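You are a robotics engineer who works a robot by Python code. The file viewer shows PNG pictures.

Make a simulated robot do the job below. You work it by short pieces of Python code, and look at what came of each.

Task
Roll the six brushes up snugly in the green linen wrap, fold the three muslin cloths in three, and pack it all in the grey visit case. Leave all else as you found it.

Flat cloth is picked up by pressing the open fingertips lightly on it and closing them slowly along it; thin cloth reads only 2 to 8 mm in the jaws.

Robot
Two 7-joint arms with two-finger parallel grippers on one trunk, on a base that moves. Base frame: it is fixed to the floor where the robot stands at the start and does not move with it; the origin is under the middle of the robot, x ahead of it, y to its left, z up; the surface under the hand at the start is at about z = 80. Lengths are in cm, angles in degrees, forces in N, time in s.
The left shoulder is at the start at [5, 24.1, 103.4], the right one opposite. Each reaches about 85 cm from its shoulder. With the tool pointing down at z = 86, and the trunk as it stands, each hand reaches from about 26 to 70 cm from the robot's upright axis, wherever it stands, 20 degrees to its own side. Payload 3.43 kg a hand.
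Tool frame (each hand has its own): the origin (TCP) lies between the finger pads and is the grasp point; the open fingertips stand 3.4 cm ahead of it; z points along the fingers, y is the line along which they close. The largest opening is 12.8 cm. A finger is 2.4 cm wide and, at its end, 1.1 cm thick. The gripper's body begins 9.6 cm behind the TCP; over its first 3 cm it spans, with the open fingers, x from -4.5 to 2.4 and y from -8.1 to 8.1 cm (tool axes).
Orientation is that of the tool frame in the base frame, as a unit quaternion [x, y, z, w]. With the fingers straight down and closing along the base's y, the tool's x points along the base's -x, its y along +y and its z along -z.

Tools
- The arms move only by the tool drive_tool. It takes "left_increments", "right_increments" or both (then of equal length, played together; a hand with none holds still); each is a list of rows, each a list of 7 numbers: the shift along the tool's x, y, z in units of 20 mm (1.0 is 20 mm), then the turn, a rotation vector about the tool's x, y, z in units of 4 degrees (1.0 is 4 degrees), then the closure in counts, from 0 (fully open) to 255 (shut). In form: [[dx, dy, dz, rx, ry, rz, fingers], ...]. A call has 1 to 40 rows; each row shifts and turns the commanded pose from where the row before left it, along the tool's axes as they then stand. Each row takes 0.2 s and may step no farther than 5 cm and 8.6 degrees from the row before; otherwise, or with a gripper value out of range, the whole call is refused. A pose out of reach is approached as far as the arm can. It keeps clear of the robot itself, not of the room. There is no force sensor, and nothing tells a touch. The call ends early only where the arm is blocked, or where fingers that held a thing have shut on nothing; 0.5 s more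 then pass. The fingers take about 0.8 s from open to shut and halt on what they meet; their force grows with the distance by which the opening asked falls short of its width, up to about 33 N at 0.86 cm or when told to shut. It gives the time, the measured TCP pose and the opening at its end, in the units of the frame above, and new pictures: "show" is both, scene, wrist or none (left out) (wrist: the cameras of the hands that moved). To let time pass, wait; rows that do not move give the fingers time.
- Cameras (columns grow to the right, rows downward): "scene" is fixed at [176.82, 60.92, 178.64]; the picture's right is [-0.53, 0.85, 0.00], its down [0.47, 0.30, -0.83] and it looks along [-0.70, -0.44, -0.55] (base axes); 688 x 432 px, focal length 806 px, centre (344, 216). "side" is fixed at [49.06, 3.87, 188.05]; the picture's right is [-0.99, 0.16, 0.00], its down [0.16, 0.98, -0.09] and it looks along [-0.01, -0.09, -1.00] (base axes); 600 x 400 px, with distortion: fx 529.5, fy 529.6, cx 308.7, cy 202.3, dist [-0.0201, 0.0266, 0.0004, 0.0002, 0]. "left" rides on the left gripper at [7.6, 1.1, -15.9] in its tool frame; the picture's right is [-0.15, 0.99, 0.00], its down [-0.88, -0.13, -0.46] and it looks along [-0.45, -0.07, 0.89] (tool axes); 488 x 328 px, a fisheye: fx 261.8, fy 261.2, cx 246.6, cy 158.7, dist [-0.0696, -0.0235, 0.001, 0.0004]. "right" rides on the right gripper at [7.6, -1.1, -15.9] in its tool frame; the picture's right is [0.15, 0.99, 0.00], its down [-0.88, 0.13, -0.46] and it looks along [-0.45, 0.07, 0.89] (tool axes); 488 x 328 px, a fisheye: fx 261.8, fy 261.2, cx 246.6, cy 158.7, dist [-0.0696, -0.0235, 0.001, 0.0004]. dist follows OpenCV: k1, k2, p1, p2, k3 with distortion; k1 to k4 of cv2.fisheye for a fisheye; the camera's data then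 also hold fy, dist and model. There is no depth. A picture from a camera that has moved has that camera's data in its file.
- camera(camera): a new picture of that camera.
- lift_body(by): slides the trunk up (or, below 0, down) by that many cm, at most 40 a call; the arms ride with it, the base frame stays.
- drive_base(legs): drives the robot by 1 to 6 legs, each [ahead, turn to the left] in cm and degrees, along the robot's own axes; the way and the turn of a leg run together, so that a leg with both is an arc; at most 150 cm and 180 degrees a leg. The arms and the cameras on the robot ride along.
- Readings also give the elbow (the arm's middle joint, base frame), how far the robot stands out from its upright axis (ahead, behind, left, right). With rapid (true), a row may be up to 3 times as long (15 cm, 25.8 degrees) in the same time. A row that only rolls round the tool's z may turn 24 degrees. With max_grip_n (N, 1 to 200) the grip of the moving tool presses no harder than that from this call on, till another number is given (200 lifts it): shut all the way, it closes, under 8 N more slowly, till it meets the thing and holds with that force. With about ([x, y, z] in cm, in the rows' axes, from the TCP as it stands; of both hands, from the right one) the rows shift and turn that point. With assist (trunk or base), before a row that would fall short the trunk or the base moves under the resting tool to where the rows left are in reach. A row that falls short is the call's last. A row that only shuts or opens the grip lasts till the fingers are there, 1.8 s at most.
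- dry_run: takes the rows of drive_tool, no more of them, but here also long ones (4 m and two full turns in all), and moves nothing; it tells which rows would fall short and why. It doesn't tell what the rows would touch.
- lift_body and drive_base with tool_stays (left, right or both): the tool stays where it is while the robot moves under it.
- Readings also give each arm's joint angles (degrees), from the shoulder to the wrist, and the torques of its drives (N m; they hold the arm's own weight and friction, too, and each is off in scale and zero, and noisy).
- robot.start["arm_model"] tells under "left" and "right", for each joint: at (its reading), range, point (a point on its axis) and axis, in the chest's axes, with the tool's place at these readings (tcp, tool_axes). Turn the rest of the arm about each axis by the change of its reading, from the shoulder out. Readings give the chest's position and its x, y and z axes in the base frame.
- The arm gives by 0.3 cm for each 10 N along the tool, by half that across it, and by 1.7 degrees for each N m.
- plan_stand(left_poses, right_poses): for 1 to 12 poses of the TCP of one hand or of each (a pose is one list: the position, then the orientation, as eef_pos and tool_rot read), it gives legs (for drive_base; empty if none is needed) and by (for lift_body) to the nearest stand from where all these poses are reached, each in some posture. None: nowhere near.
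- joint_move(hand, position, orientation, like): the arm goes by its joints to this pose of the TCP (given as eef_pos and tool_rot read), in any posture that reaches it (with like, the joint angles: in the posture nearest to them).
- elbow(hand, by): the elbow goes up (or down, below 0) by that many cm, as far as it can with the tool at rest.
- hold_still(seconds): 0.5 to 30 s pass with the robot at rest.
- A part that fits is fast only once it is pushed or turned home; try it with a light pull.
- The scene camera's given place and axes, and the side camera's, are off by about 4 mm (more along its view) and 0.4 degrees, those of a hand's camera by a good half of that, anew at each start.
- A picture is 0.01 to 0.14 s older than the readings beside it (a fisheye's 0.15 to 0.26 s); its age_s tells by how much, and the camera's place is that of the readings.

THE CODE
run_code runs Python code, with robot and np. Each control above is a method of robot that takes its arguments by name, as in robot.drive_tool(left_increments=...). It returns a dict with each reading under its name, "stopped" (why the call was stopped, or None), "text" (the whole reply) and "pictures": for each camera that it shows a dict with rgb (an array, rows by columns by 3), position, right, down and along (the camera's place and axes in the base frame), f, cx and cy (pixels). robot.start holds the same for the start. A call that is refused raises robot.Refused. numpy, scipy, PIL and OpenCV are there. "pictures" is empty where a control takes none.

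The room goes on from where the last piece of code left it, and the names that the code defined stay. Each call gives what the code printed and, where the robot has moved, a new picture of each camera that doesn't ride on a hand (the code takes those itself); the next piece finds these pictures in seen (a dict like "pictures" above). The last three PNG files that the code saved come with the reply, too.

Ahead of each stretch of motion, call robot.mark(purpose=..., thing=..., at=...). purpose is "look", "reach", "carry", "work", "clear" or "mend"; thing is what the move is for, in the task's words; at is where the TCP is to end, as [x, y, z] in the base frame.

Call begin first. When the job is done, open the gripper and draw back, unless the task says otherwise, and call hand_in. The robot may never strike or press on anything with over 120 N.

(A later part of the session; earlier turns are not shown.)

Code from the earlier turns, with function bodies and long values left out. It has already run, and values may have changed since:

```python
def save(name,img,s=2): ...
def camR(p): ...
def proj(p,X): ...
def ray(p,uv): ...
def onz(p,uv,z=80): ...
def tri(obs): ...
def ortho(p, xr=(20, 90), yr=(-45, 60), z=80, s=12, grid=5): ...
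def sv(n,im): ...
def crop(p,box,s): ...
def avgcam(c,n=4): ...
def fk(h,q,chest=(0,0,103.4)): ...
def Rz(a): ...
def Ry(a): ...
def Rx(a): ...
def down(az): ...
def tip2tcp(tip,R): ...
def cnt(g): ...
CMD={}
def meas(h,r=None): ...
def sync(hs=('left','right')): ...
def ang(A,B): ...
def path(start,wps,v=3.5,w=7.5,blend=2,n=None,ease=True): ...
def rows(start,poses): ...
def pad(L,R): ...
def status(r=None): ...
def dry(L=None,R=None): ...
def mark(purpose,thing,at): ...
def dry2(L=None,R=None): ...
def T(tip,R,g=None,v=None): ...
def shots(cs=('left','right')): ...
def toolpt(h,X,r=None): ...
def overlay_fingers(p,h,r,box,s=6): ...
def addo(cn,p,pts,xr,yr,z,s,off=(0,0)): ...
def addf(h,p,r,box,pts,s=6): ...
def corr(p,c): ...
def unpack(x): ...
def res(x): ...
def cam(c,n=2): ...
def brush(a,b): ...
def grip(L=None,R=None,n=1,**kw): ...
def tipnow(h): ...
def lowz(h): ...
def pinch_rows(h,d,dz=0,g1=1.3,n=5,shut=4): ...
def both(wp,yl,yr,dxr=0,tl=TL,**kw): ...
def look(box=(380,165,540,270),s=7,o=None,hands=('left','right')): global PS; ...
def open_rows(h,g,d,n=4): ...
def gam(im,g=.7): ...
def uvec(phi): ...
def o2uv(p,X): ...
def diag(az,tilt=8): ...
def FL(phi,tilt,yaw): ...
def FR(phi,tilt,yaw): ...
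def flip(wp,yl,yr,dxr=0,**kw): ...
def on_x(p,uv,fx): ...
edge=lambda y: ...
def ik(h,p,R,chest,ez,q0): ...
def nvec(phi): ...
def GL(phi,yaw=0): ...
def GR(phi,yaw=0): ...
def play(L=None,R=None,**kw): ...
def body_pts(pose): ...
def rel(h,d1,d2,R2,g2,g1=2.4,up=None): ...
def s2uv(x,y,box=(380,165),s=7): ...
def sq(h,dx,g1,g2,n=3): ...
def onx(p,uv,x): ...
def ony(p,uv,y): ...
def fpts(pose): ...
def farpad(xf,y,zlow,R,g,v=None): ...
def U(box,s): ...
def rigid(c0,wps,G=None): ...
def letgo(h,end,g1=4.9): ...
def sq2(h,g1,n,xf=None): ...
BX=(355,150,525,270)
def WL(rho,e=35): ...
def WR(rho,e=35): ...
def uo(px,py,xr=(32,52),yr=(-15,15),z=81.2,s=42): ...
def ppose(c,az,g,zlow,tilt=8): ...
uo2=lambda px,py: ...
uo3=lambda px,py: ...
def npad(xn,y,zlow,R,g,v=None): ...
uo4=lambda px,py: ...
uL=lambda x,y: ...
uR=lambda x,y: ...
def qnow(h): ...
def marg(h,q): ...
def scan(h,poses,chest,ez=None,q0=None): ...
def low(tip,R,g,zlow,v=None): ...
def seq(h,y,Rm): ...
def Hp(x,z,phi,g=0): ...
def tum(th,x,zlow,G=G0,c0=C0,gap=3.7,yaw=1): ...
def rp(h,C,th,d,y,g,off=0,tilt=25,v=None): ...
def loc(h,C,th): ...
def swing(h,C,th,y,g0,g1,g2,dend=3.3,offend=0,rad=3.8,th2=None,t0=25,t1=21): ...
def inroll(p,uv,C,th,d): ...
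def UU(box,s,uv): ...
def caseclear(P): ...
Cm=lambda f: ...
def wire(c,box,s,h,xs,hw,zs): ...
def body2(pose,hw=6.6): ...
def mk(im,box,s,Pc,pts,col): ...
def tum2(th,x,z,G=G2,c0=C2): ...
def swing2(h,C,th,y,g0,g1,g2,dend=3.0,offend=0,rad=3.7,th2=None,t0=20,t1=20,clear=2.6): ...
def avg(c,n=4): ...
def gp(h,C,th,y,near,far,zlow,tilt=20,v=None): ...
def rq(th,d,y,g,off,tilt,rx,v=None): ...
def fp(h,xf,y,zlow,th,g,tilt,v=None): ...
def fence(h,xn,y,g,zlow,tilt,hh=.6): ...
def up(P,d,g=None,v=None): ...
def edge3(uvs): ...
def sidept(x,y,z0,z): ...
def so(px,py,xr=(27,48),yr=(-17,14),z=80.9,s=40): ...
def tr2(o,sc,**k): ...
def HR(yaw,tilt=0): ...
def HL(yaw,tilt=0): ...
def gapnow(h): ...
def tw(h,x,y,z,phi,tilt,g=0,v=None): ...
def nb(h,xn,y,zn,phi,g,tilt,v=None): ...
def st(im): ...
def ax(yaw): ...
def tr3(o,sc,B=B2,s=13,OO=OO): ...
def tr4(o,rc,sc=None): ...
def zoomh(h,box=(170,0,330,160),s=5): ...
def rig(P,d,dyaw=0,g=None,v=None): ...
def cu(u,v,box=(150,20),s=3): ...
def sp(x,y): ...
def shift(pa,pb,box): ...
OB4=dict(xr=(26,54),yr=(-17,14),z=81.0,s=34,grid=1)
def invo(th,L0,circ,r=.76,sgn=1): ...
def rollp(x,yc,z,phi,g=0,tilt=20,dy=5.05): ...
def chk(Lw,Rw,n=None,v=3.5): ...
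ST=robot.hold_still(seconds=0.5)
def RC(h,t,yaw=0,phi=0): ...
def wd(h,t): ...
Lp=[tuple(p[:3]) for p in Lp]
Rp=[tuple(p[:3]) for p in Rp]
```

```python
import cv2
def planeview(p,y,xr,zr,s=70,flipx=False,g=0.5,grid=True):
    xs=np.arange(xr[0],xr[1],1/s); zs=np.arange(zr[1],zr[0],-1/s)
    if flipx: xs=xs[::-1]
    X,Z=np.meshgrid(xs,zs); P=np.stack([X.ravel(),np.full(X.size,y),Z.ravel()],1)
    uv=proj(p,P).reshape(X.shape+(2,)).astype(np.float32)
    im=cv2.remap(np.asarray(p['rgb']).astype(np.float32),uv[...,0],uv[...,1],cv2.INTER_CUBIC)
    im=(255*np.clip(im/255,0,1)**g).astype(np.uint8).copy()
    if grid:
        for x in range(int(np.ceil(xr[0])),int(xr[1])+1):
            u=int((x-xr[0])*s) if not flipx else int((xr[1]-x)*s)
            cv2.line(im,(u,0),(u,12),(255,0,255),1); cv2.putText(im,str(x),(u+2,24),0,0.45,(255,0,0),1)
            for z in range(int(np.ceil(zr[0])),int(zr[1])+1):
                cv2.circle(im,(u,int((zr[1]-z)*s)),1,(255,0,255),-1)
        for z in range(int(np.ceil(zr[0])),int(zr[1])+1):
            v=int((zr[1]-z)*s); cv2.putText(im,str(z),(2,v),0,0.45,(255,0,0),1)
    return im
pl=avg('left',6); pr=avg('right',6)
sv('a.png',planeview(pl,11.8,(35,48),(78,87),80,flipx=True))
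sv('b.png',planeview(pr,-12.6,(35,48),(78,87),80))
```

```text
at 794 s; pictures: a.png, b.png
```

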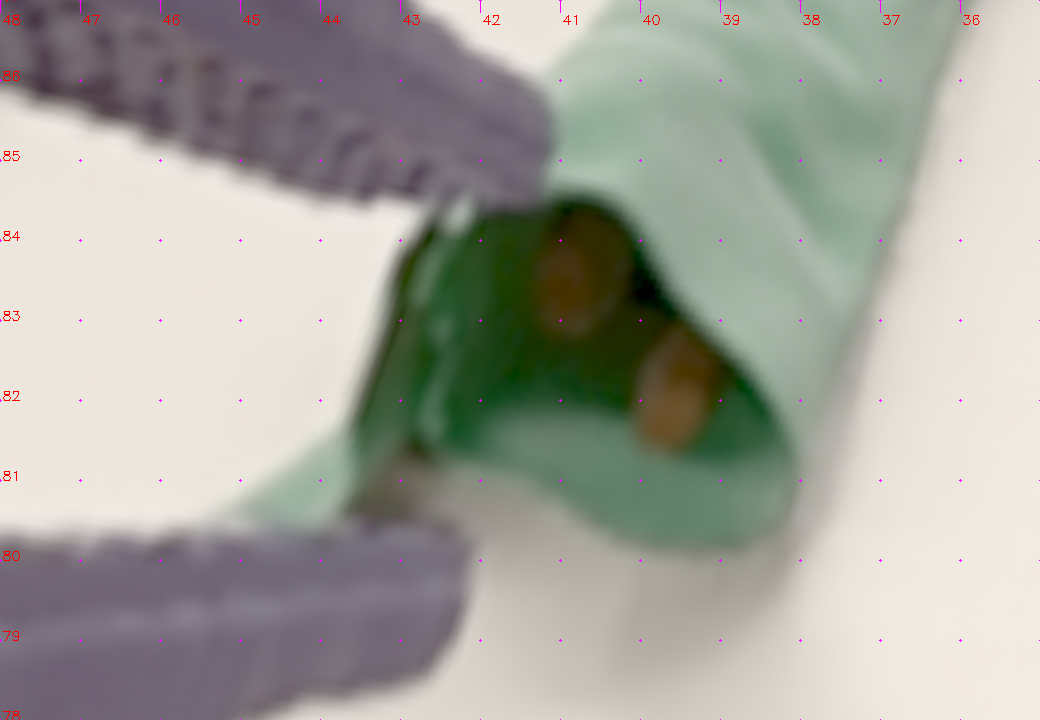

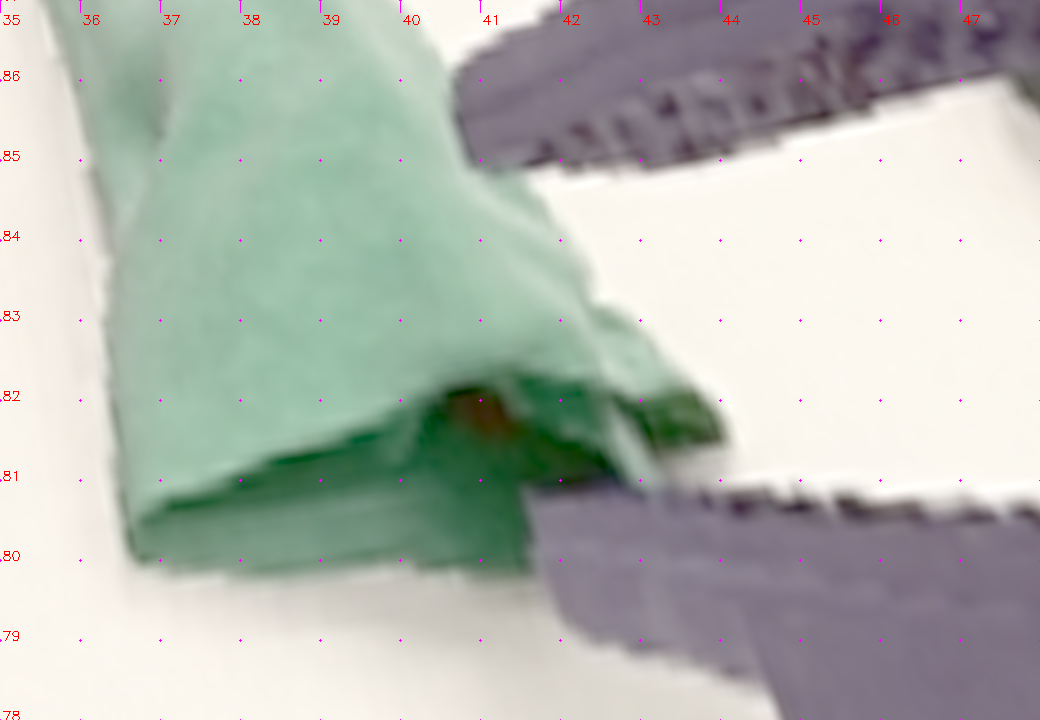

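```python
pa=avg('scene',10)
im=crop(pa,(378,182,498,245),12)
a=np.asarray(im).astype(float)
g=a[...,1]; g=np.clip((g-25)/(150-25),0,1)**0.7
sv('a.png',(255*g).astype(np.uint8))
pb=avg('side',10)
o=ortho(pb,(35,48),(-14,14),82,48,5)
a=np.asarray(o).astype(float); g=a[...,1]; g=np.clip((g-25)/(170-25),0,1)**0.8
sv('b.png',(255*g).astype(np.uint8))
```

```text
at 794 s; pictures: a.png, b.png
```

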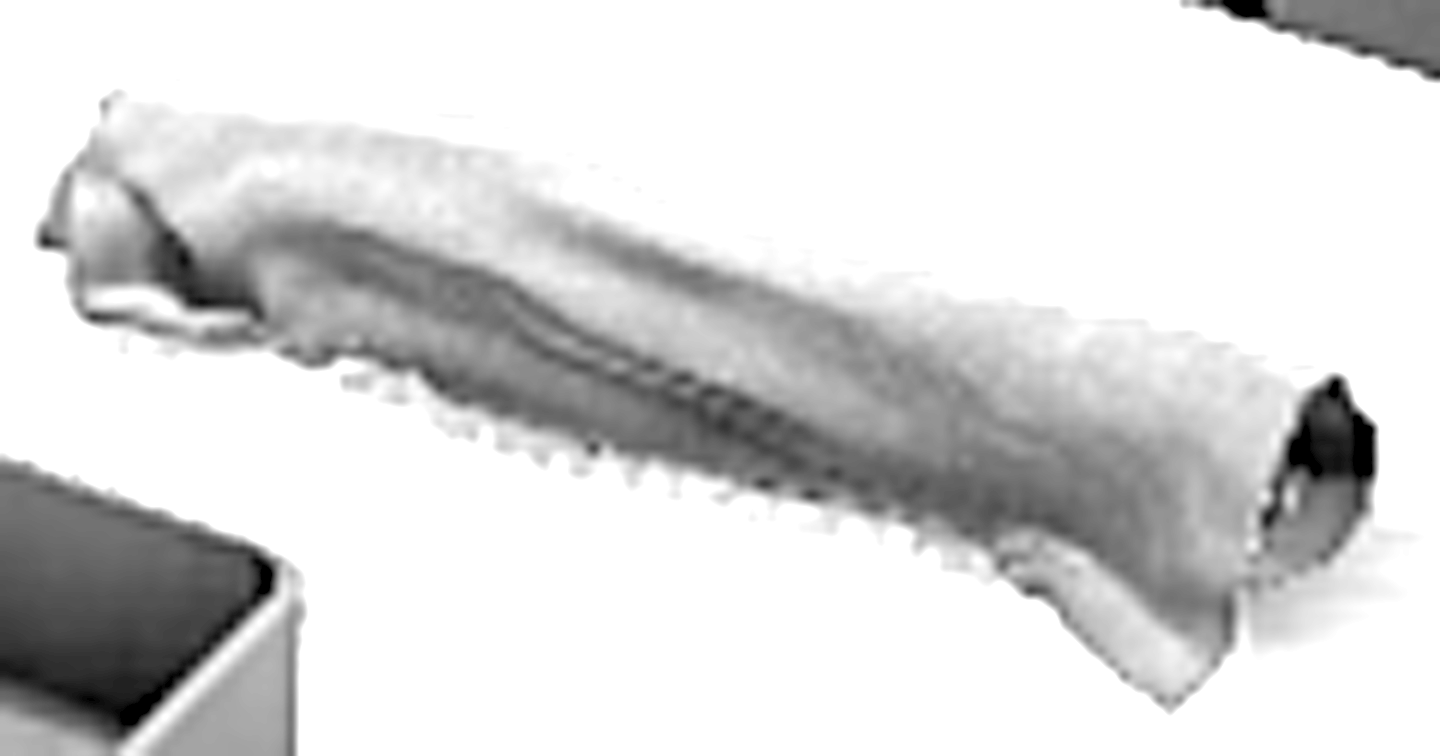

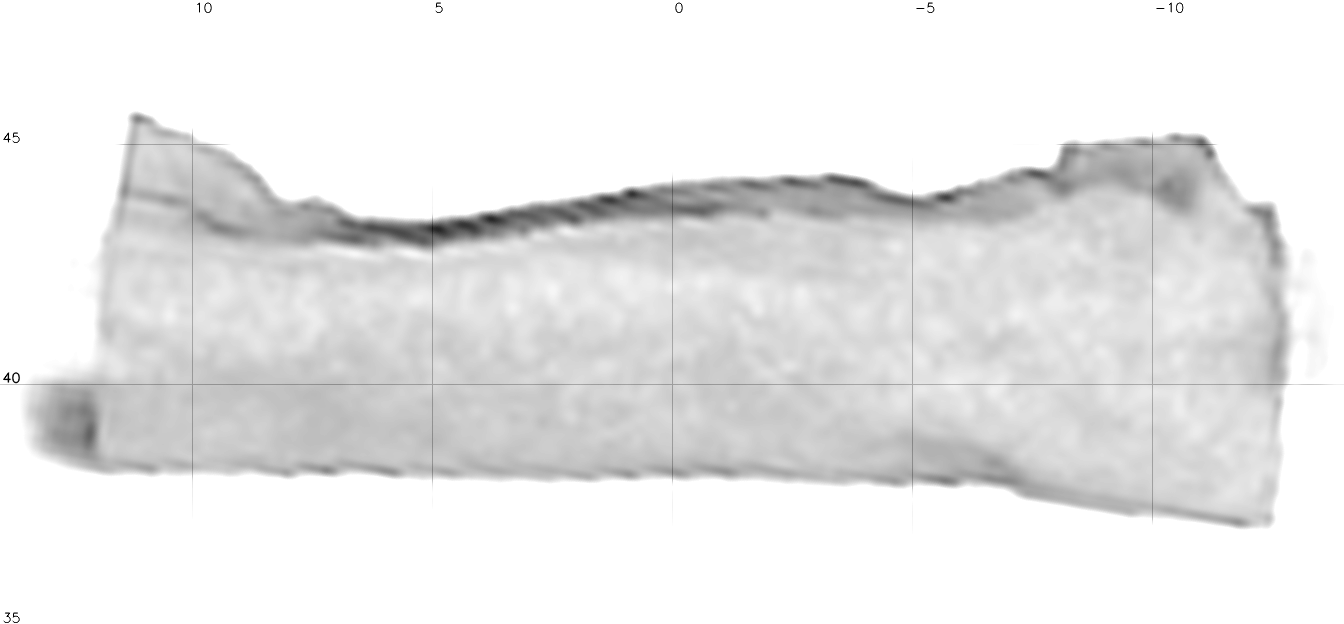

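```python
pr=avg('right',4); pl=avg('left',4); pa=avg('scene',4); pb=avg('side',4)
sv('a.png',crop(pr,(300,0,488,260),5))
sv('b.png',crop(pa,(600,120,688,432),4))
sv('c.png',crop(pl,(20,0,200,260),5))
print(pr['position'],pl['position'])
```

```text
[ 33.07 -32.75  95.63] [33.65 32.48 94.94]
at 794 s; pictures: a.png, b.png, c.png
```

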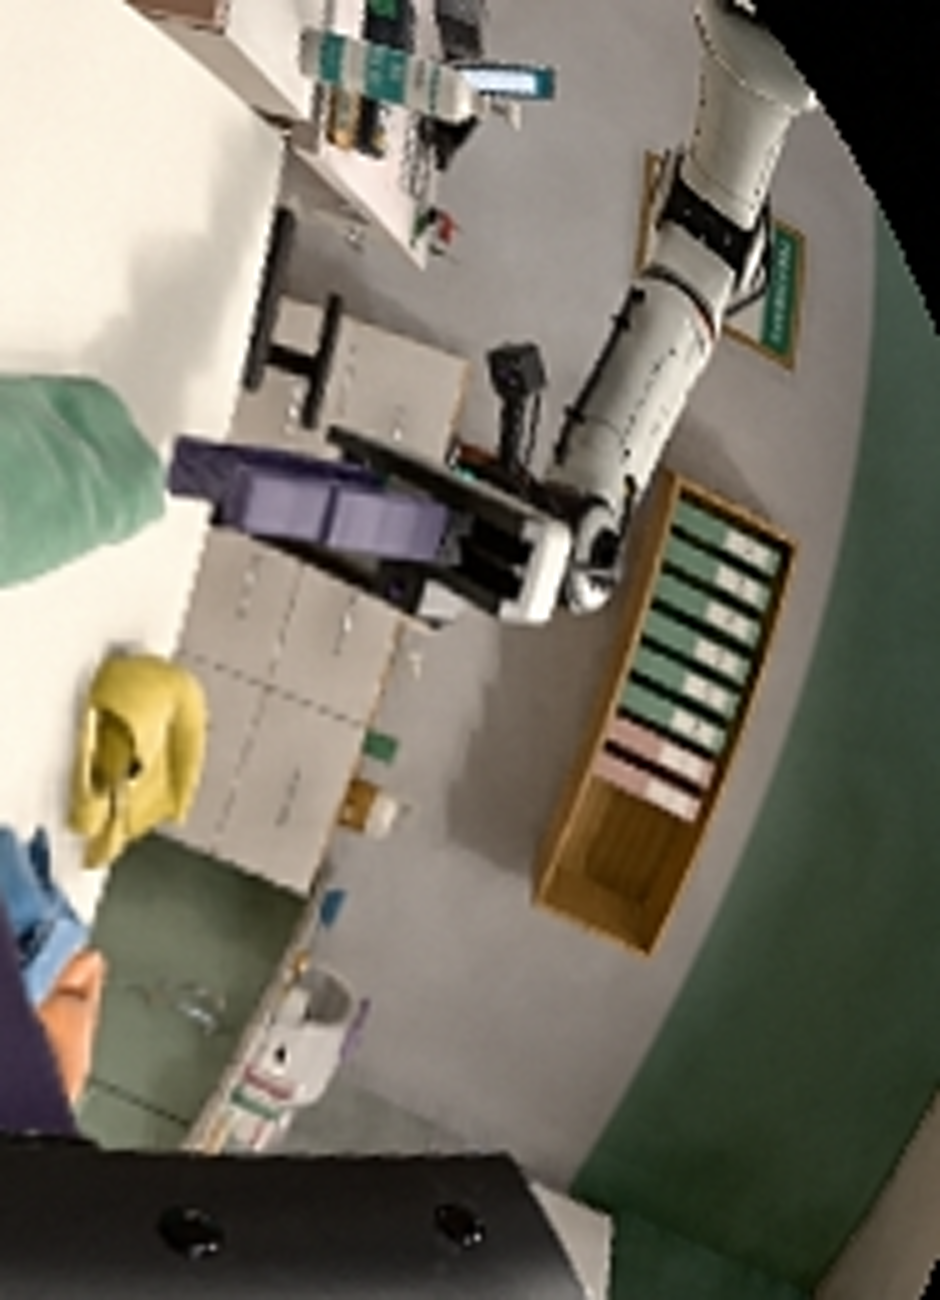

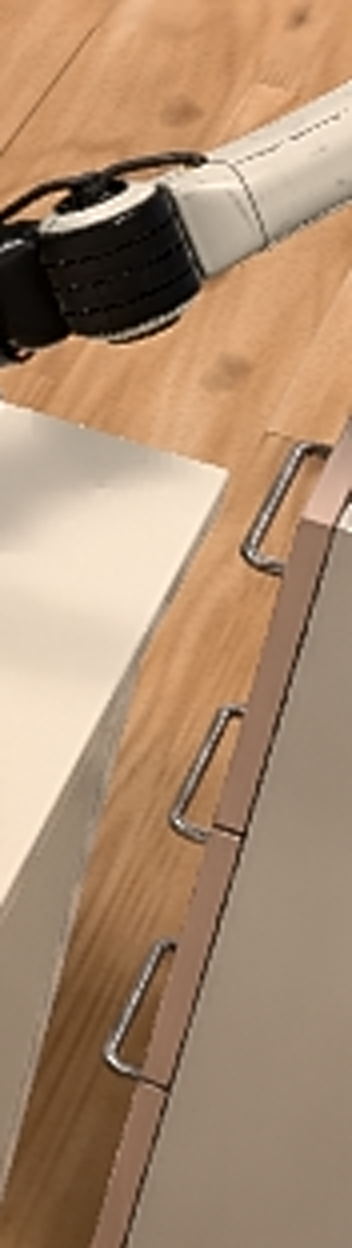

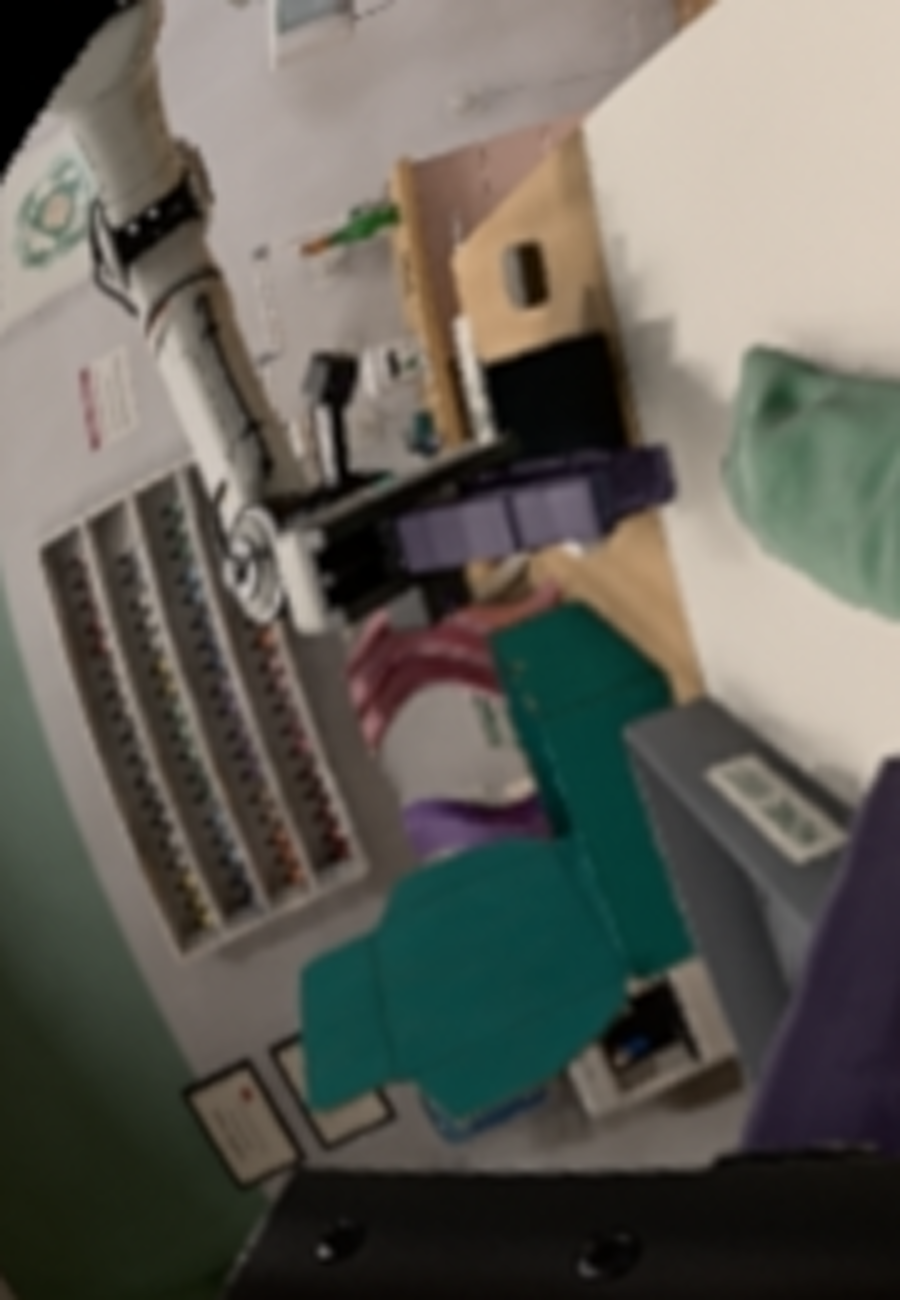

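```python
c=tri([(pa,(676.25,249.5)),(pr,(343.6,6.6))]); print('cab corner',c)
zc=(c[0] if isinstance(c,tuple) else c)[2]
for nm,uv in dict(corner2=(300+283/5,128/5),bottle_base=(300+312/5,55/5),blk1=(300+335/5,135/5),blk2=(300+365/5,20/5)).items():
    print(nm,onz(pr,uv,zc))
b=onz(pr,(300+312/5,55/5),zc)
for nm,uv in dict(btop=(300+470/5,100/5),top2=(300+552/5,80/5)).items():
    print(nm,ony(pr,uv,b[1]), ony(pr,uv,b[1]+15))
# carton
print('carton near-left top', tri([(pa,(227,156)),(pb,(231,6))]))
print('carton base corners', onz(pa,(228,192),80), onz(pa,(171,229),80), onz(pa,(77,194),80))
print('lid top', tri([(pa,(143,76)),(pl,(20+312/5,1105/5))]))
print('black box', onz(pa,(282,175),80),onz(pa,(306,158),80),onz(pa,(242,162),80), tri([(pa,(305,127)),(pl,(20+483/5,367/5))]))
```

```text
cab corner (array([16.  , 47.12, 74.08]), [0.46, 0.46])
corner2 [17.44 73.82 74.08]
bottle_base [ 8.04 82.73 74.08]
blk1 [ 12.53 101.79  74.08]
blk2 [ -5.34 114.13  74.08]
btop [ 7.82 82.73 89.24] [ 4.54 97.73 88.4 ]
top2 [ 2.68 82.73 96.97] [-1.26 97.73 97.15]
carton near-left top (array([ 56.62, -45.47,  88.66]), [0.11, 0.11])
carton base corners [ 58.01 -45.04  80.  ] [ 76.31 -45.92  80.  ] [ 77.18 -73.76  80.  ]
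lid top (array([ 75.96, -47.72, 115.47]), [0.56, 0.56])
black box [ 45.15 -38.99  80.  ] [ 35.33 -38.76  80.  ] [ 45.33 -50.89  80.  ] (array([ 34.63, -39.32,  88.01]), [0.1, 0.1])
at 794 s; pictures: none, as the robot has not moved
```

```python
am=robot.start['arm_model']
print(am['right'])
import dis
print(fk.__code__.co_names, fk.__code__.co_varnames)
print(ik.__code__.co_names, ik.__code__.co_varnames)
print({k:v for k,v in ST.items() if k not in('pictures','text')})
```

```text
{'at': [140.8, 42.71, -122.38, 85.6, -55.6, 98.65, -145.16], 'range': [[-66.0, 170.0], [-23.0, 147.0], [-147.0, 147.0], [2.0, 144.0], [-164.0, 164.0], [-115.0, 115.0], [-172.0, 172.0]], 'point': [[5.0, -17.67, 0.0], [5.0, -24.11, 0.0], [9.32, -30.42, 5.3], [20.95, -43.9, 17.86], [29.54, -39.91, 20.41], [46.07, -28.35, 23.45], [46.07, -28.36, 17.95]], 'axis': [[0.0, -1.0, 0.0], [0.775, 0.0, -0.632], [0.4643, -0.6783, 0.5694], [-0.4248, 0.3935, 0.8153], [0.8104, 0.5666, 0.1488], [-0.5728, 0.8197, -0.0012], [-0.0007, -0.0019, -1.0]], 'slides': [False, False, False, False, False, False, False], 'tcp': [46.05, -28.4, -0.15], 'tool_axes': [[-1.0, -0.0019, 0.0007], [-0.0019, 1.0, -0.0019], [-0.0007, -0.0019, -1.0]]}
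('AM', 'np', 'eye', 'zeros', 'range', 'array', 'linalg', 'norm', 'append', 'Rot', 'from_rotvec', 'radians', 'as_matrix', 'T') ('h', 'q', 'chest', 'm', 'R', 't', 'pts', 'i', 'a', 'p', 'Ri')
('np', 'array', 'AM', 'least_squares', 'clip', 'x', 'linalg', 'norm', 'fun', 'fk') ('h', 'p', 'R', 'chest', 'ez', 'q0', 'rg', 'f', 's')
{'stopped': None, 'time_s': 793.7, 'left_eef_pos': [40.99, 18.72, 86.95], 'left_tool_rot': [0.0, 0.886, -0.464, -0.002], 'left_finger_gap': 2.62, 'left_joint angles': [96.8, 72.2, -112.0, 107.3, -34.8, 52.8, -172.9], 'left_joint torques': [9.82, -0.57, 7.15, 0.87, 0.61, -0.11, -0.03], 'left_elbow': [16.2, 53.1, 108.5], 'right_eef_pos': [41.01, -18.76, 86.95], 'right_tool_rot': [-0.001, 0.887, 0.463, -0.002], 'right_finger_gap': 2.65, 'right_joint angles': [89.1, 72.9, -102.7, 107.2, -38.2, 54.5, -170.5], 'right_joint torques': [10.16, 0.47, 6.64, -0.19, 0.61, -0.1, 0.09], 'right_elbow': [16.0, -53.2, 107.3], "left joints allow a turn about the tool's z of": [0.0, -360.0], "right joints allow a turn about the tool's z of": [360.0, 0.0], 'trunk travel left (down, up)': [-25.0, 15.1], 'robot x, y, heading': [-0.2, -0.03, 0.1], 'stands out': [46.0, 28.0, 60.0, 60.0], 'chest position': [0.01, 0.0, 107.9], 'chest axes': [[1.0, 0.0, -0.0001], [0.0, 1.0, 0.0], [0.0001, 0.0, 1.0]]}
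at 794 s; pictures: none, as the robot has not moved
```

```python
Lw=[T((41.5,15.2,84.4),RC('left',72),5.0)]
Rw=[T((41.2,-15.0,83.7),RC('right',61),4.5)]
Lp,Rp,ok=chk(Lw,Rw)
print([round(fpts(P[-1])[:,2].min(),2) for P in (Lp,Rp)],[round(body2(P[-1])[:,2].min(),2) for P in (Lp,Rp)])
if ok:
    mark('reach','green linen wrap (ends of the roll)',Lp[-1][0])
    r=play(Lp,Rp)
    pl2=avg('left',6); pr2=avg('right',6)
    sv('a.png',planeview(pl2,11.8,(35,48),(78,87),80,flipx=True))
    sv('b.png',planeview(pr2,-12.6,(35,48),(78,87),80))
```

```text
5 rows; every row is in reach
5 every row is in reach case 10.9 99
[np.float64(80.98), np.float64(80.77)] [np.float64(82.14), np.float64(84.23)]
L pos [41.49 18.46 85.43] err [-0.01  0.03 -0.02] rot err 0.3 gap 5.12 q [23.4, 60.3, -30.7, 98.3, -46.7, 69.1, -173.1] elb [13.0, 50.5, 93.6]
R pos [ 41.18 -18.    85.33] err [-0.02 -0.03 -0.02] rot err 0.1 gap 4.35 q [58.8, 71.4, -72.9, 104.3, -40.9, 57.0, -172.6] elb [15.3, -52.9, 102.3]
t 795.6 stopped None chest [-0.0, -0.0, 107.84]
wall 2 s, rows 5
at 796 s; pictures: scene, side, a.png, b.png
```

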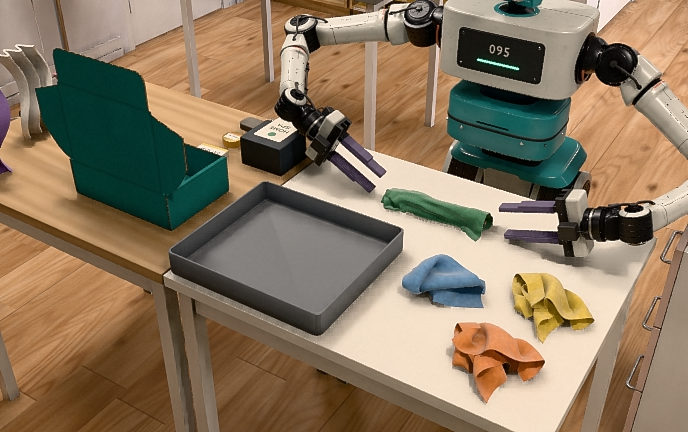

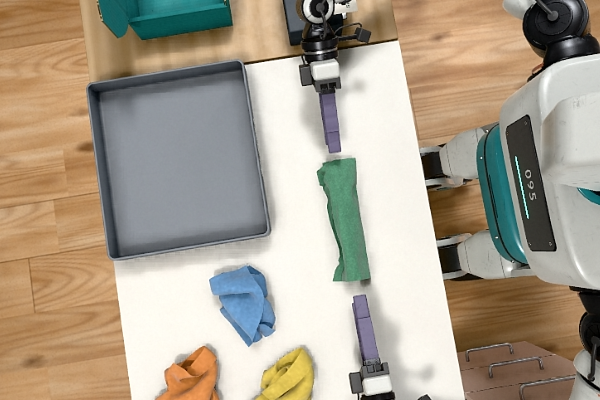

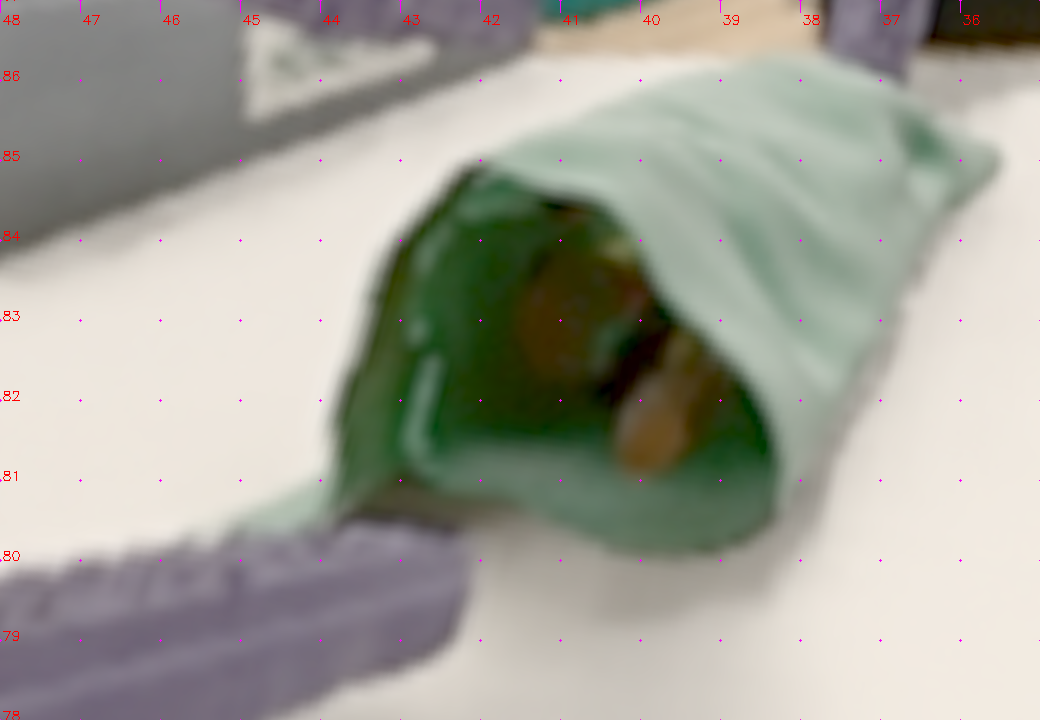

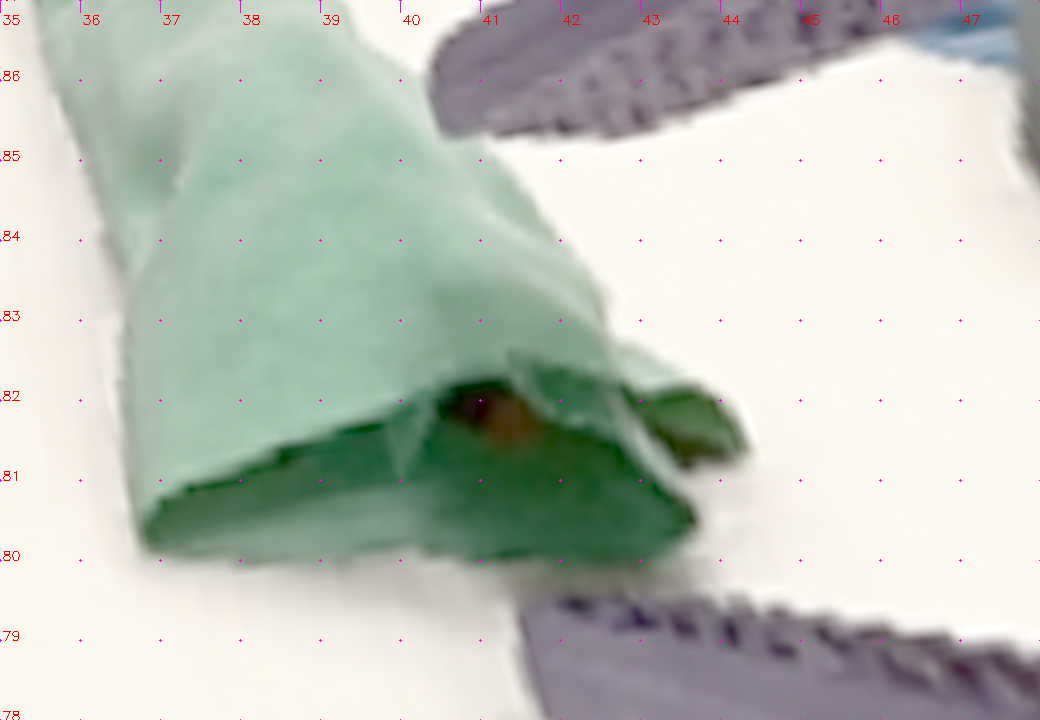

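```python
def back(h):
    s=1 if h=='left' else -1
    Fh=FL if h=='left' else FR
    y=5.2 if h=='left' else -5.1
    xc=41.0 if h=='left' else 41.1
    a=T((41.2,s*15.5,88.5),RC(h,50,yaw=s*10),5.5)
    b=low((xc,y+s*1.5),Fh(0,22,0),7.6,86.0)
    c=low((xc,y),Fh(0,20,0),7.6,80.35,2.0)
    return [a,b,c]
Lp,Rp,ok=chk(back('left'),back('right'))
for P in (Lp,Rp):
    for p in P:
        q=fpts(p); m=(np.abs(q[:,1])<12.8)&(q[:,0]>37.6)&(q[:,0]<44.3)
        print(np.round(p[0],1), round(p[2],1), 'min z over roll', np.round(q[m,2].min(),1) if m.any() else None, 'min z',np.round(q[:,2].min(),1))
    print()
```

```text
20 rows; every row is in reach
20 every row is in reach case 10.36 99
[41.4 18.4 85.9] 5.0 min z over roll None min z 81.3
[41.3 18.3 87. ] 5.2 min z over roll None min z 82.3
[41.  18.2 88.6] 5.3 min z over roll None min z 83.7
[40.8 18.  90. ] 5.5 min z over roll None min z 84.9
[40.8 17.4 90.6] 5.6 min z over roll 91.2 min z 85.3
[40.8 16.6 90.5] 5.8 min z over roll 90.1 min z 85.2
[40.8 15.7 90.4] 6.0 min z over roll 89.7 min z 85.0
[40.8 14.9 90.3] 6.2 min z over roll 89.4 min z 84.9
[40.8 14.  90.2] 6.3 min z over roll 89.7 min z 84.9
[40.9 13.1 90.2] 6.5 min z over roll 86.2 min z 84.9
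[40.9 12.3 90.1] 6.7 min z over roll 85.4 min z 85.0
[40.9 11.4 90. ] 6.9 min z over roll 85.1 min z 85.1
[40.9 10.5 89.9] 7.1 min z over roll 85.5 min z 85.3
[41.   9.7 89.8] 7.2 min z over roll 85.7 min z 85.5
[41.   8.8 89.7] 7.4 min z over roll None min z 85.7
[41.   8.  89.1] 7.6 min z over roll None min z 85.4
[41.   7.4 87.7] 7.6 min z over roll None min z 84.1
[41.   6.9 85.8] 7.6 min z over roll None min z 82.2
[41.   6.5 84.4] 7.6 min z over roll None min z 80.8
[41.   6.4 84. ] 7.6 min z over roll None min z 80.4

[ 41.1 -18.   85.9] 4.6 min z over roll None min z 81.3
[ 41.  -18.   87.7] 4.9 min z over roll None min z 82.8
[ 40.8 -17.9  89.7] 5.3 min z over roll 90.6 min z 84.6
[ 40.8 -17.4  90.6] 5.6 min z over roll 91.2 min z 85.3
[ 40.8 -16.6  90.5] 5.8 min z over roll 90.1 min z 85.2
[ 40.8 -15.8  90.4] 6.0 min z over roll 89.8 min z 85.0
[ 40.9 -15.   90.4] 6.1 min z over roll 89.4 min z 84.9
[ 40.9 -14.2  90.3] 6.3 min z over roll 89.7 min z 84.9
[ 40.9 -13.4  90.2] 6.5 min z over roll 86.2 min z 84.9
[ 40.9 -12.5  90.1] 6.6 min z over roll 86.3 min z 84.9
[ 41.  -11.7  90. ] 6.8 min z over roll 85.0 min z 85.0
[ 41.  -10.9  89.9] 7.0 min z over roll 85.2 min z 85.2
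[ 41.  -10.1  89.8] 7.1 min z over roll 85.6 min z 85.3
[41.1 -9.3 89.8] 7.3 min z over roll 85.7 min z 85.6
[41.1 -8.5 89.6] 7.5 min z over roll None min z 85.7
[41.1 -7.8 88.8] 7.6 min z over roll None min z 85.2
[41.1 -7.2 87.3] 7.6 min z over roll None min z 83.7
[41.1 -6.7 85.6] 7.6 min z over roll None min z 82.0
[41.1 -6.4 84.4] 7.6 min z over roll None min z 80.8
[41.1 -6.3 84. ] 7.6 min z over roll None min z 80.4
at 796 s; pictures: scene, side
```

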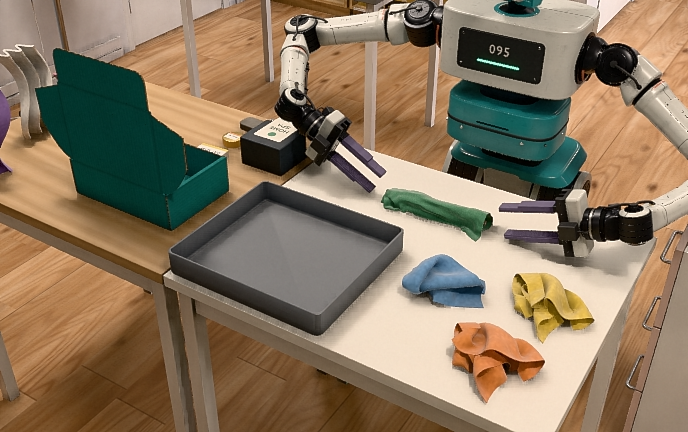

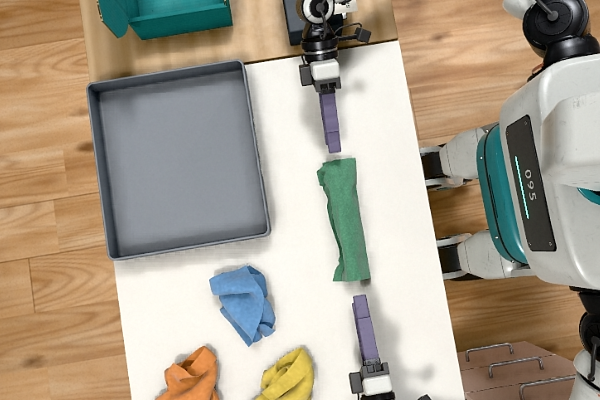

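```python
def back(h):
    s=1 if h=='left' else -1
    Fh=FL if h=='left' else FR
    y=5.2 if h=='left' else -5.1
    xc=41.0 if h=='left' else 41.1
    a=T((41.2,s*15.5,89.8),RC(h,50,yaw=s*10),5.5)
    b=low((xc,y+s*1.5),Fh(0,22,0),7.6,86.8)
    c=low((xc,y),Fh(0,20,0),7.6,80.35,2.0)
    return [a,b,c]
Lp,Rp,ok=chk(back('left'),back('right'))
if ok:
    mark('reach','brush roll',Lp[-1][0])
    r=play(Lp,Rp)
    look(BX,8,OB4,['left','right'])
```

```text
20 rows; every row is in reach
20 every row is in reach case 10.4 99
L pos [41.04  6.37 83.93] err [ 0.04  0.01 -0.03] rot err 0.2 gap 7.62 q [64.6, 35.2, -62.6, 112.0, -98.2, 89.6, -19.6] elb [29.2, 40.6, 97.2]
R pos [41.01 -6.26 83.92] err [-0.09  0.   -0.04] rot err 0.2 gap 7.35 q [85.5, 39.7, -87.7, 112.3, -87.2, 71.6, -18.6] elb [30.1, -42.4, 105.8]
t 800.1 stopped None chest [-0.0, -0.0, 107.67]
wall 6 s, rows 20
at 800 s; pictures: scene, side, a.png, b.png, c.png
```

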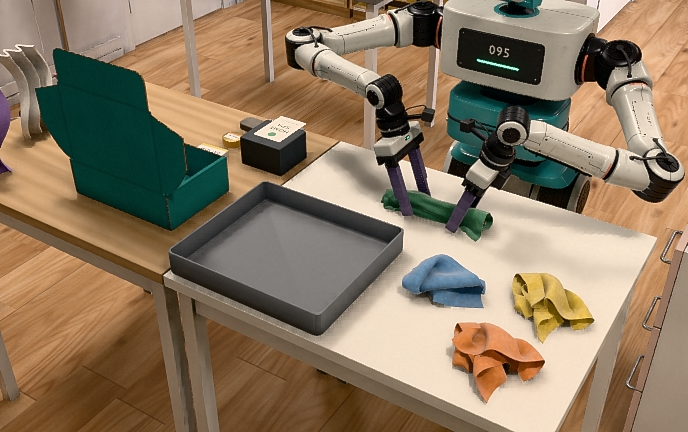

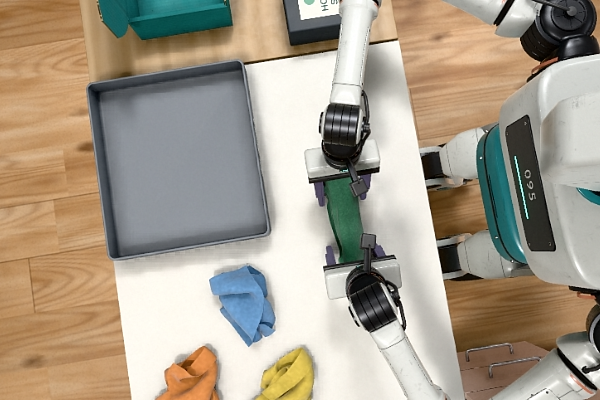

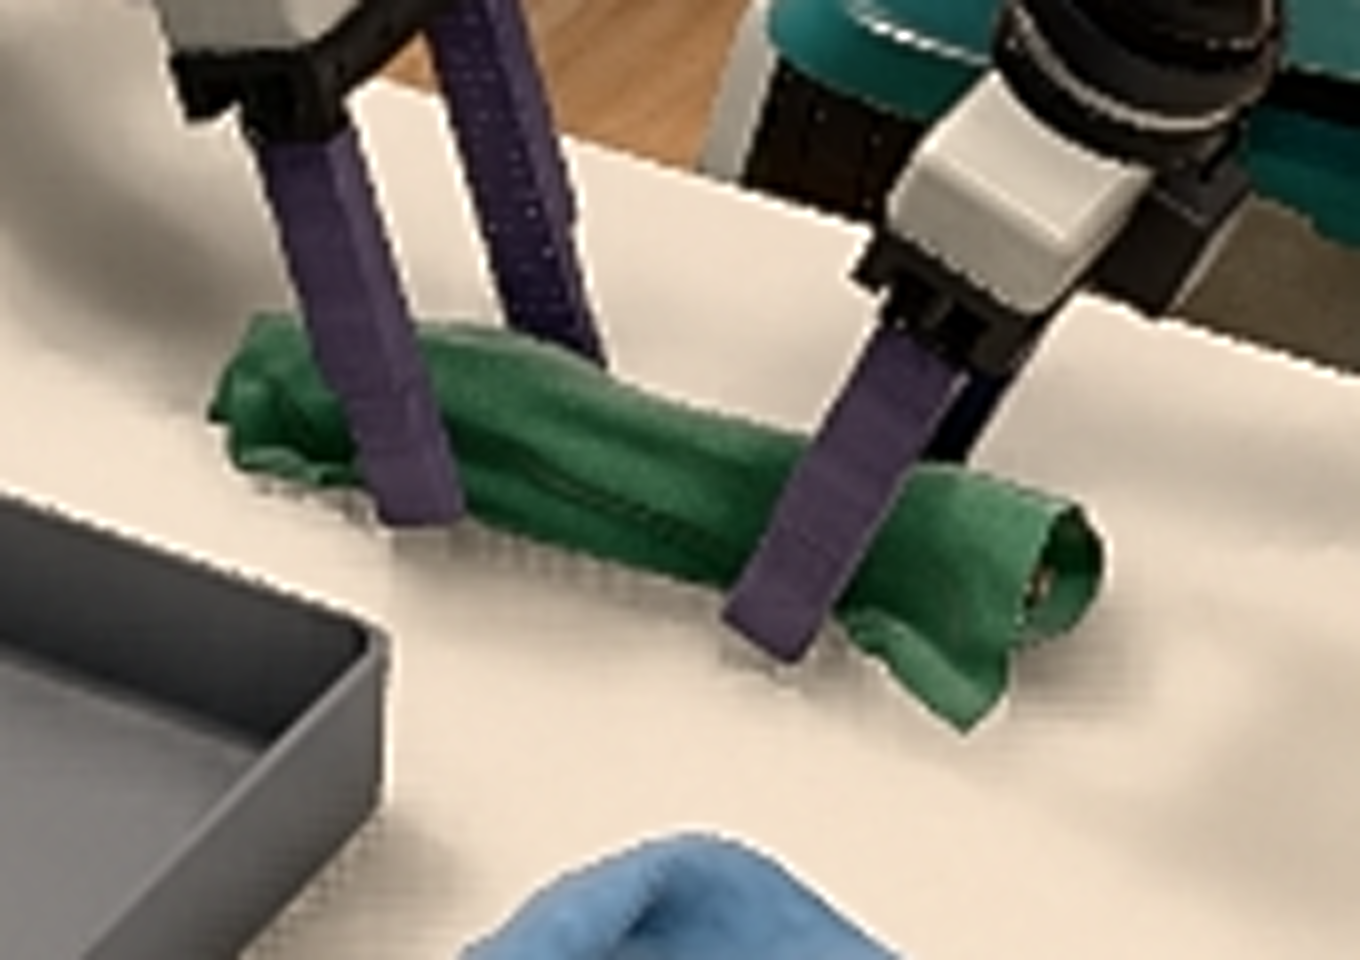

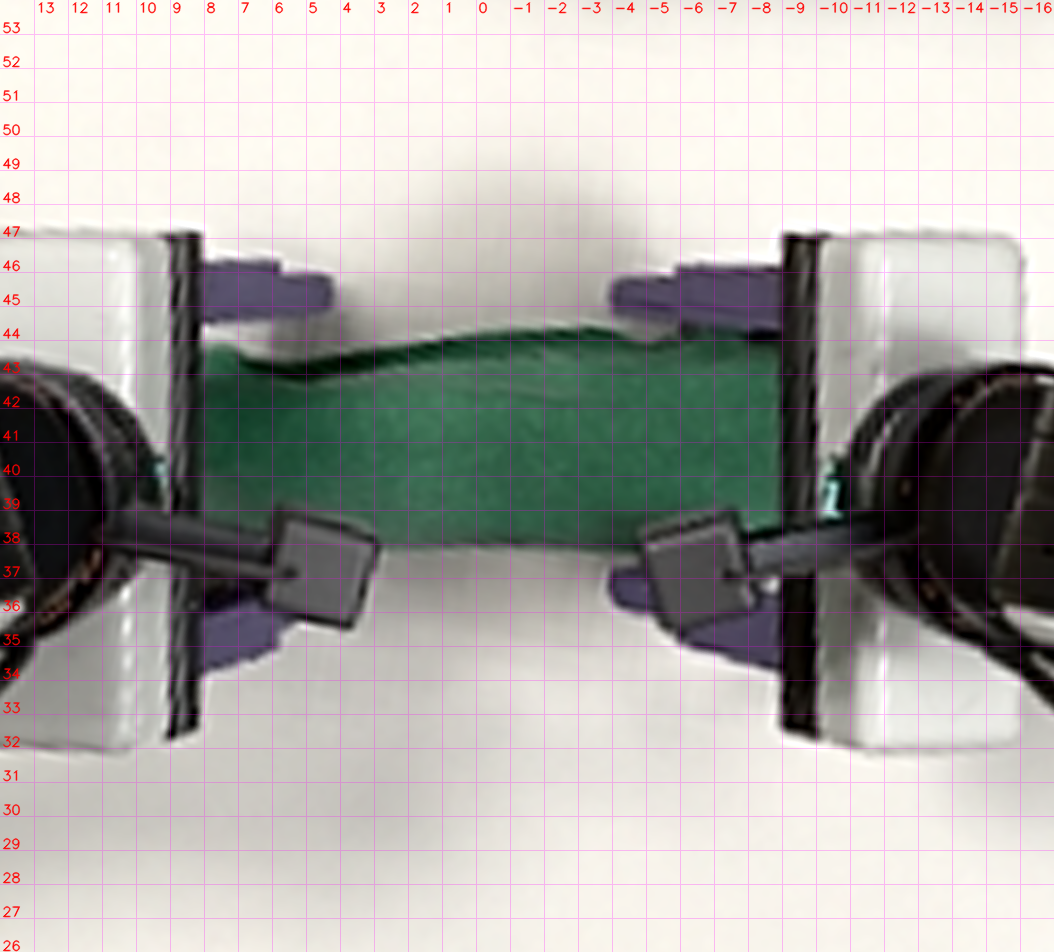

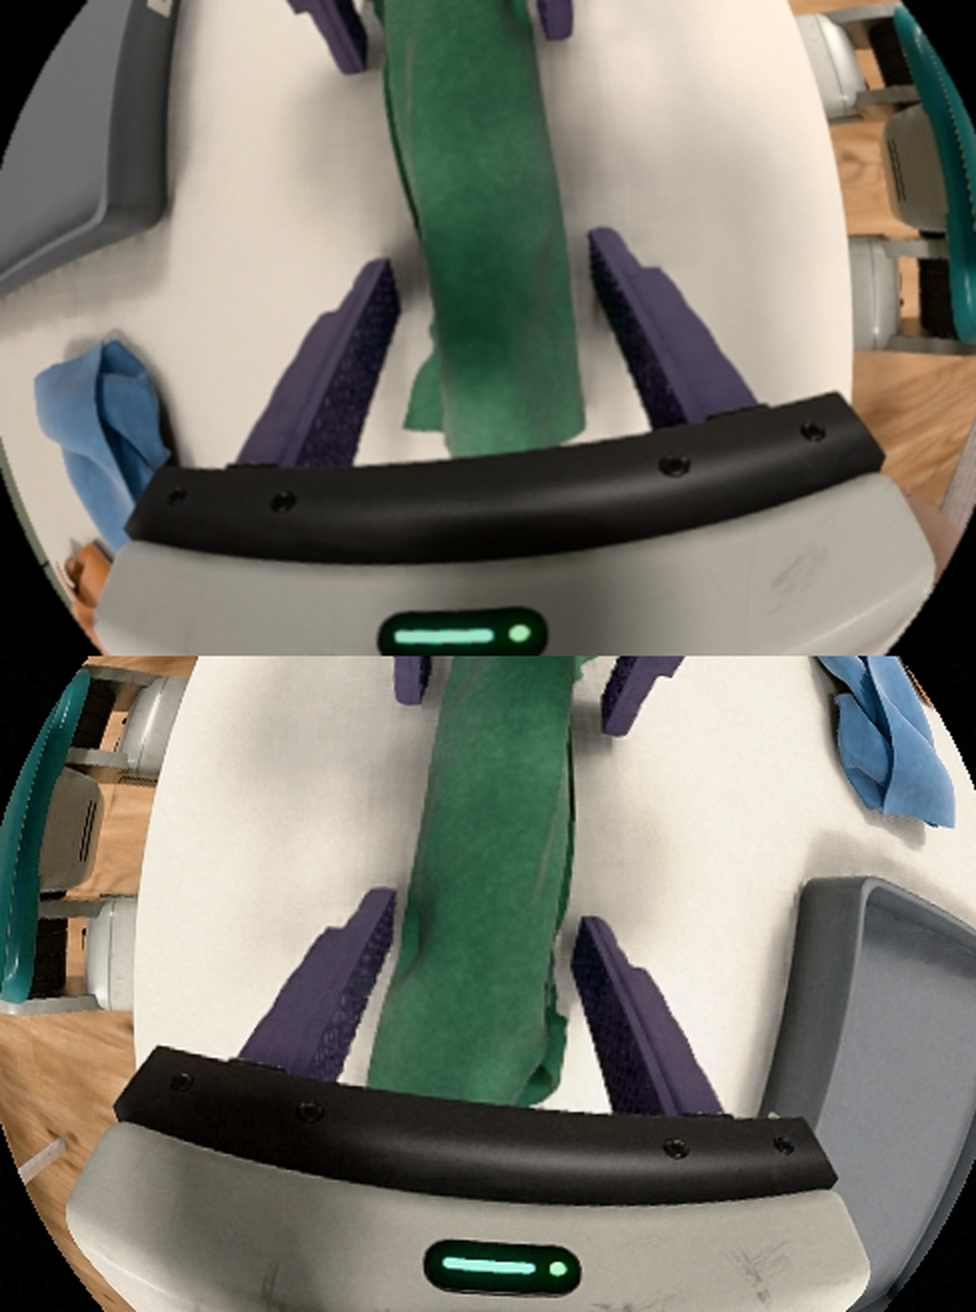

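```python
def RP(x,yc,zlow,g,phi=0,tilt=20,dy=5.15,v=None,dx=(0,0)):
    return (low((x+dx[0],yc+dy),FL(phi,tilt,0),g,zlow,v), low((x+dx[1],yc-dy),FR(phi,tilt,0),g,zlow,v))
A=RP(40.8,0.05,80.3,3.8,dx=(-0.1,0.1)); B=RP(41.8,-16.2,80.35,3.8,dx=(-0.1,0.1))
def lerp(P,Q,f):
    from scipy.spatial.transform import Rotation as Ro
    dR=Ro.from_matrix(P[1].T@Q[1]).as_rotvec()
    return (P[0]+(Q[0]-P[0])*f, P[1]@Ro.from_rotvec(dR*f).as_matrix(), P[2]+(Q[2]-P[2])*f)
def ss(f): return f*f*(3-2*f)
def seg(P,Q,n,ease=True): return [lerp(P,Q,ss((i+1)/n) if ease else (i+1)/n) for i in range(n)]
LR=[]
for i,h in enumerate(('left','right')):
    a=tuple(A[i][:3]); b=tuple(B[i][:3])
    LR.append(seg(CMD[h],a,4,False)+[a,a]+seg(a,b,10))
r=dry(*LR); print(r['text'][:200])
```

```text
16 rows; every row is in reach
every row is in reach
at 800 s; pictures: scene, side
```

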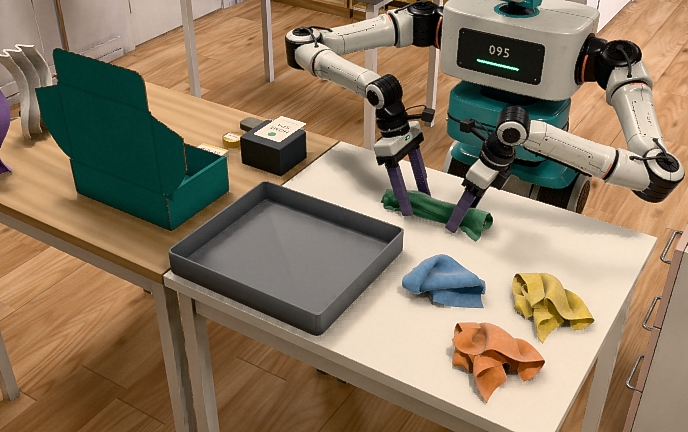

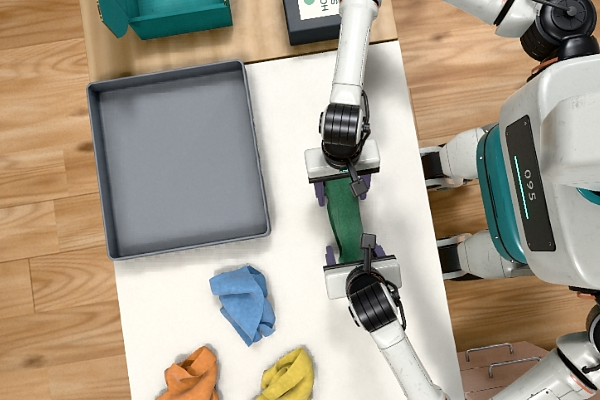

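```python
mark('carry','brush roll (slide aside)',LR[0][-1][0])
r=play(LR[0],LR[1],max_grip_n=12)
BX2=(310,135,480,255)
OB5=dict(xr=(30,58),yr=(-32,0),z=81,s=32,grid=1)
look(BX2,8,OB5,['left','right'])
```

```text
L pos [41.72 -9.85 83.92] err [ 0.02  0.04 -0.04] rot err 0.2 gap 3.74 q [70.1, 7.2, -70.1, 92.6, -105.9, 87.6, -10.6] elb [34.4, 26.1, 97.9]
R pos [ 41.9  -22.53  83.9 ] err [ 0.   -0.02 -0.06] rot err 0.3 gap 3.7 q [83.5, 64.6, -85.5, 111.8, -79.0, 75.2, -45.0] elb [20.0, -51.3, 106.3]
t 805.8 stopped None chest [0.0, 0.0, 107.8]
wall 51 s, rows 16
at 806 s; pictures: scene, side, a.png, b.png, c.png
```

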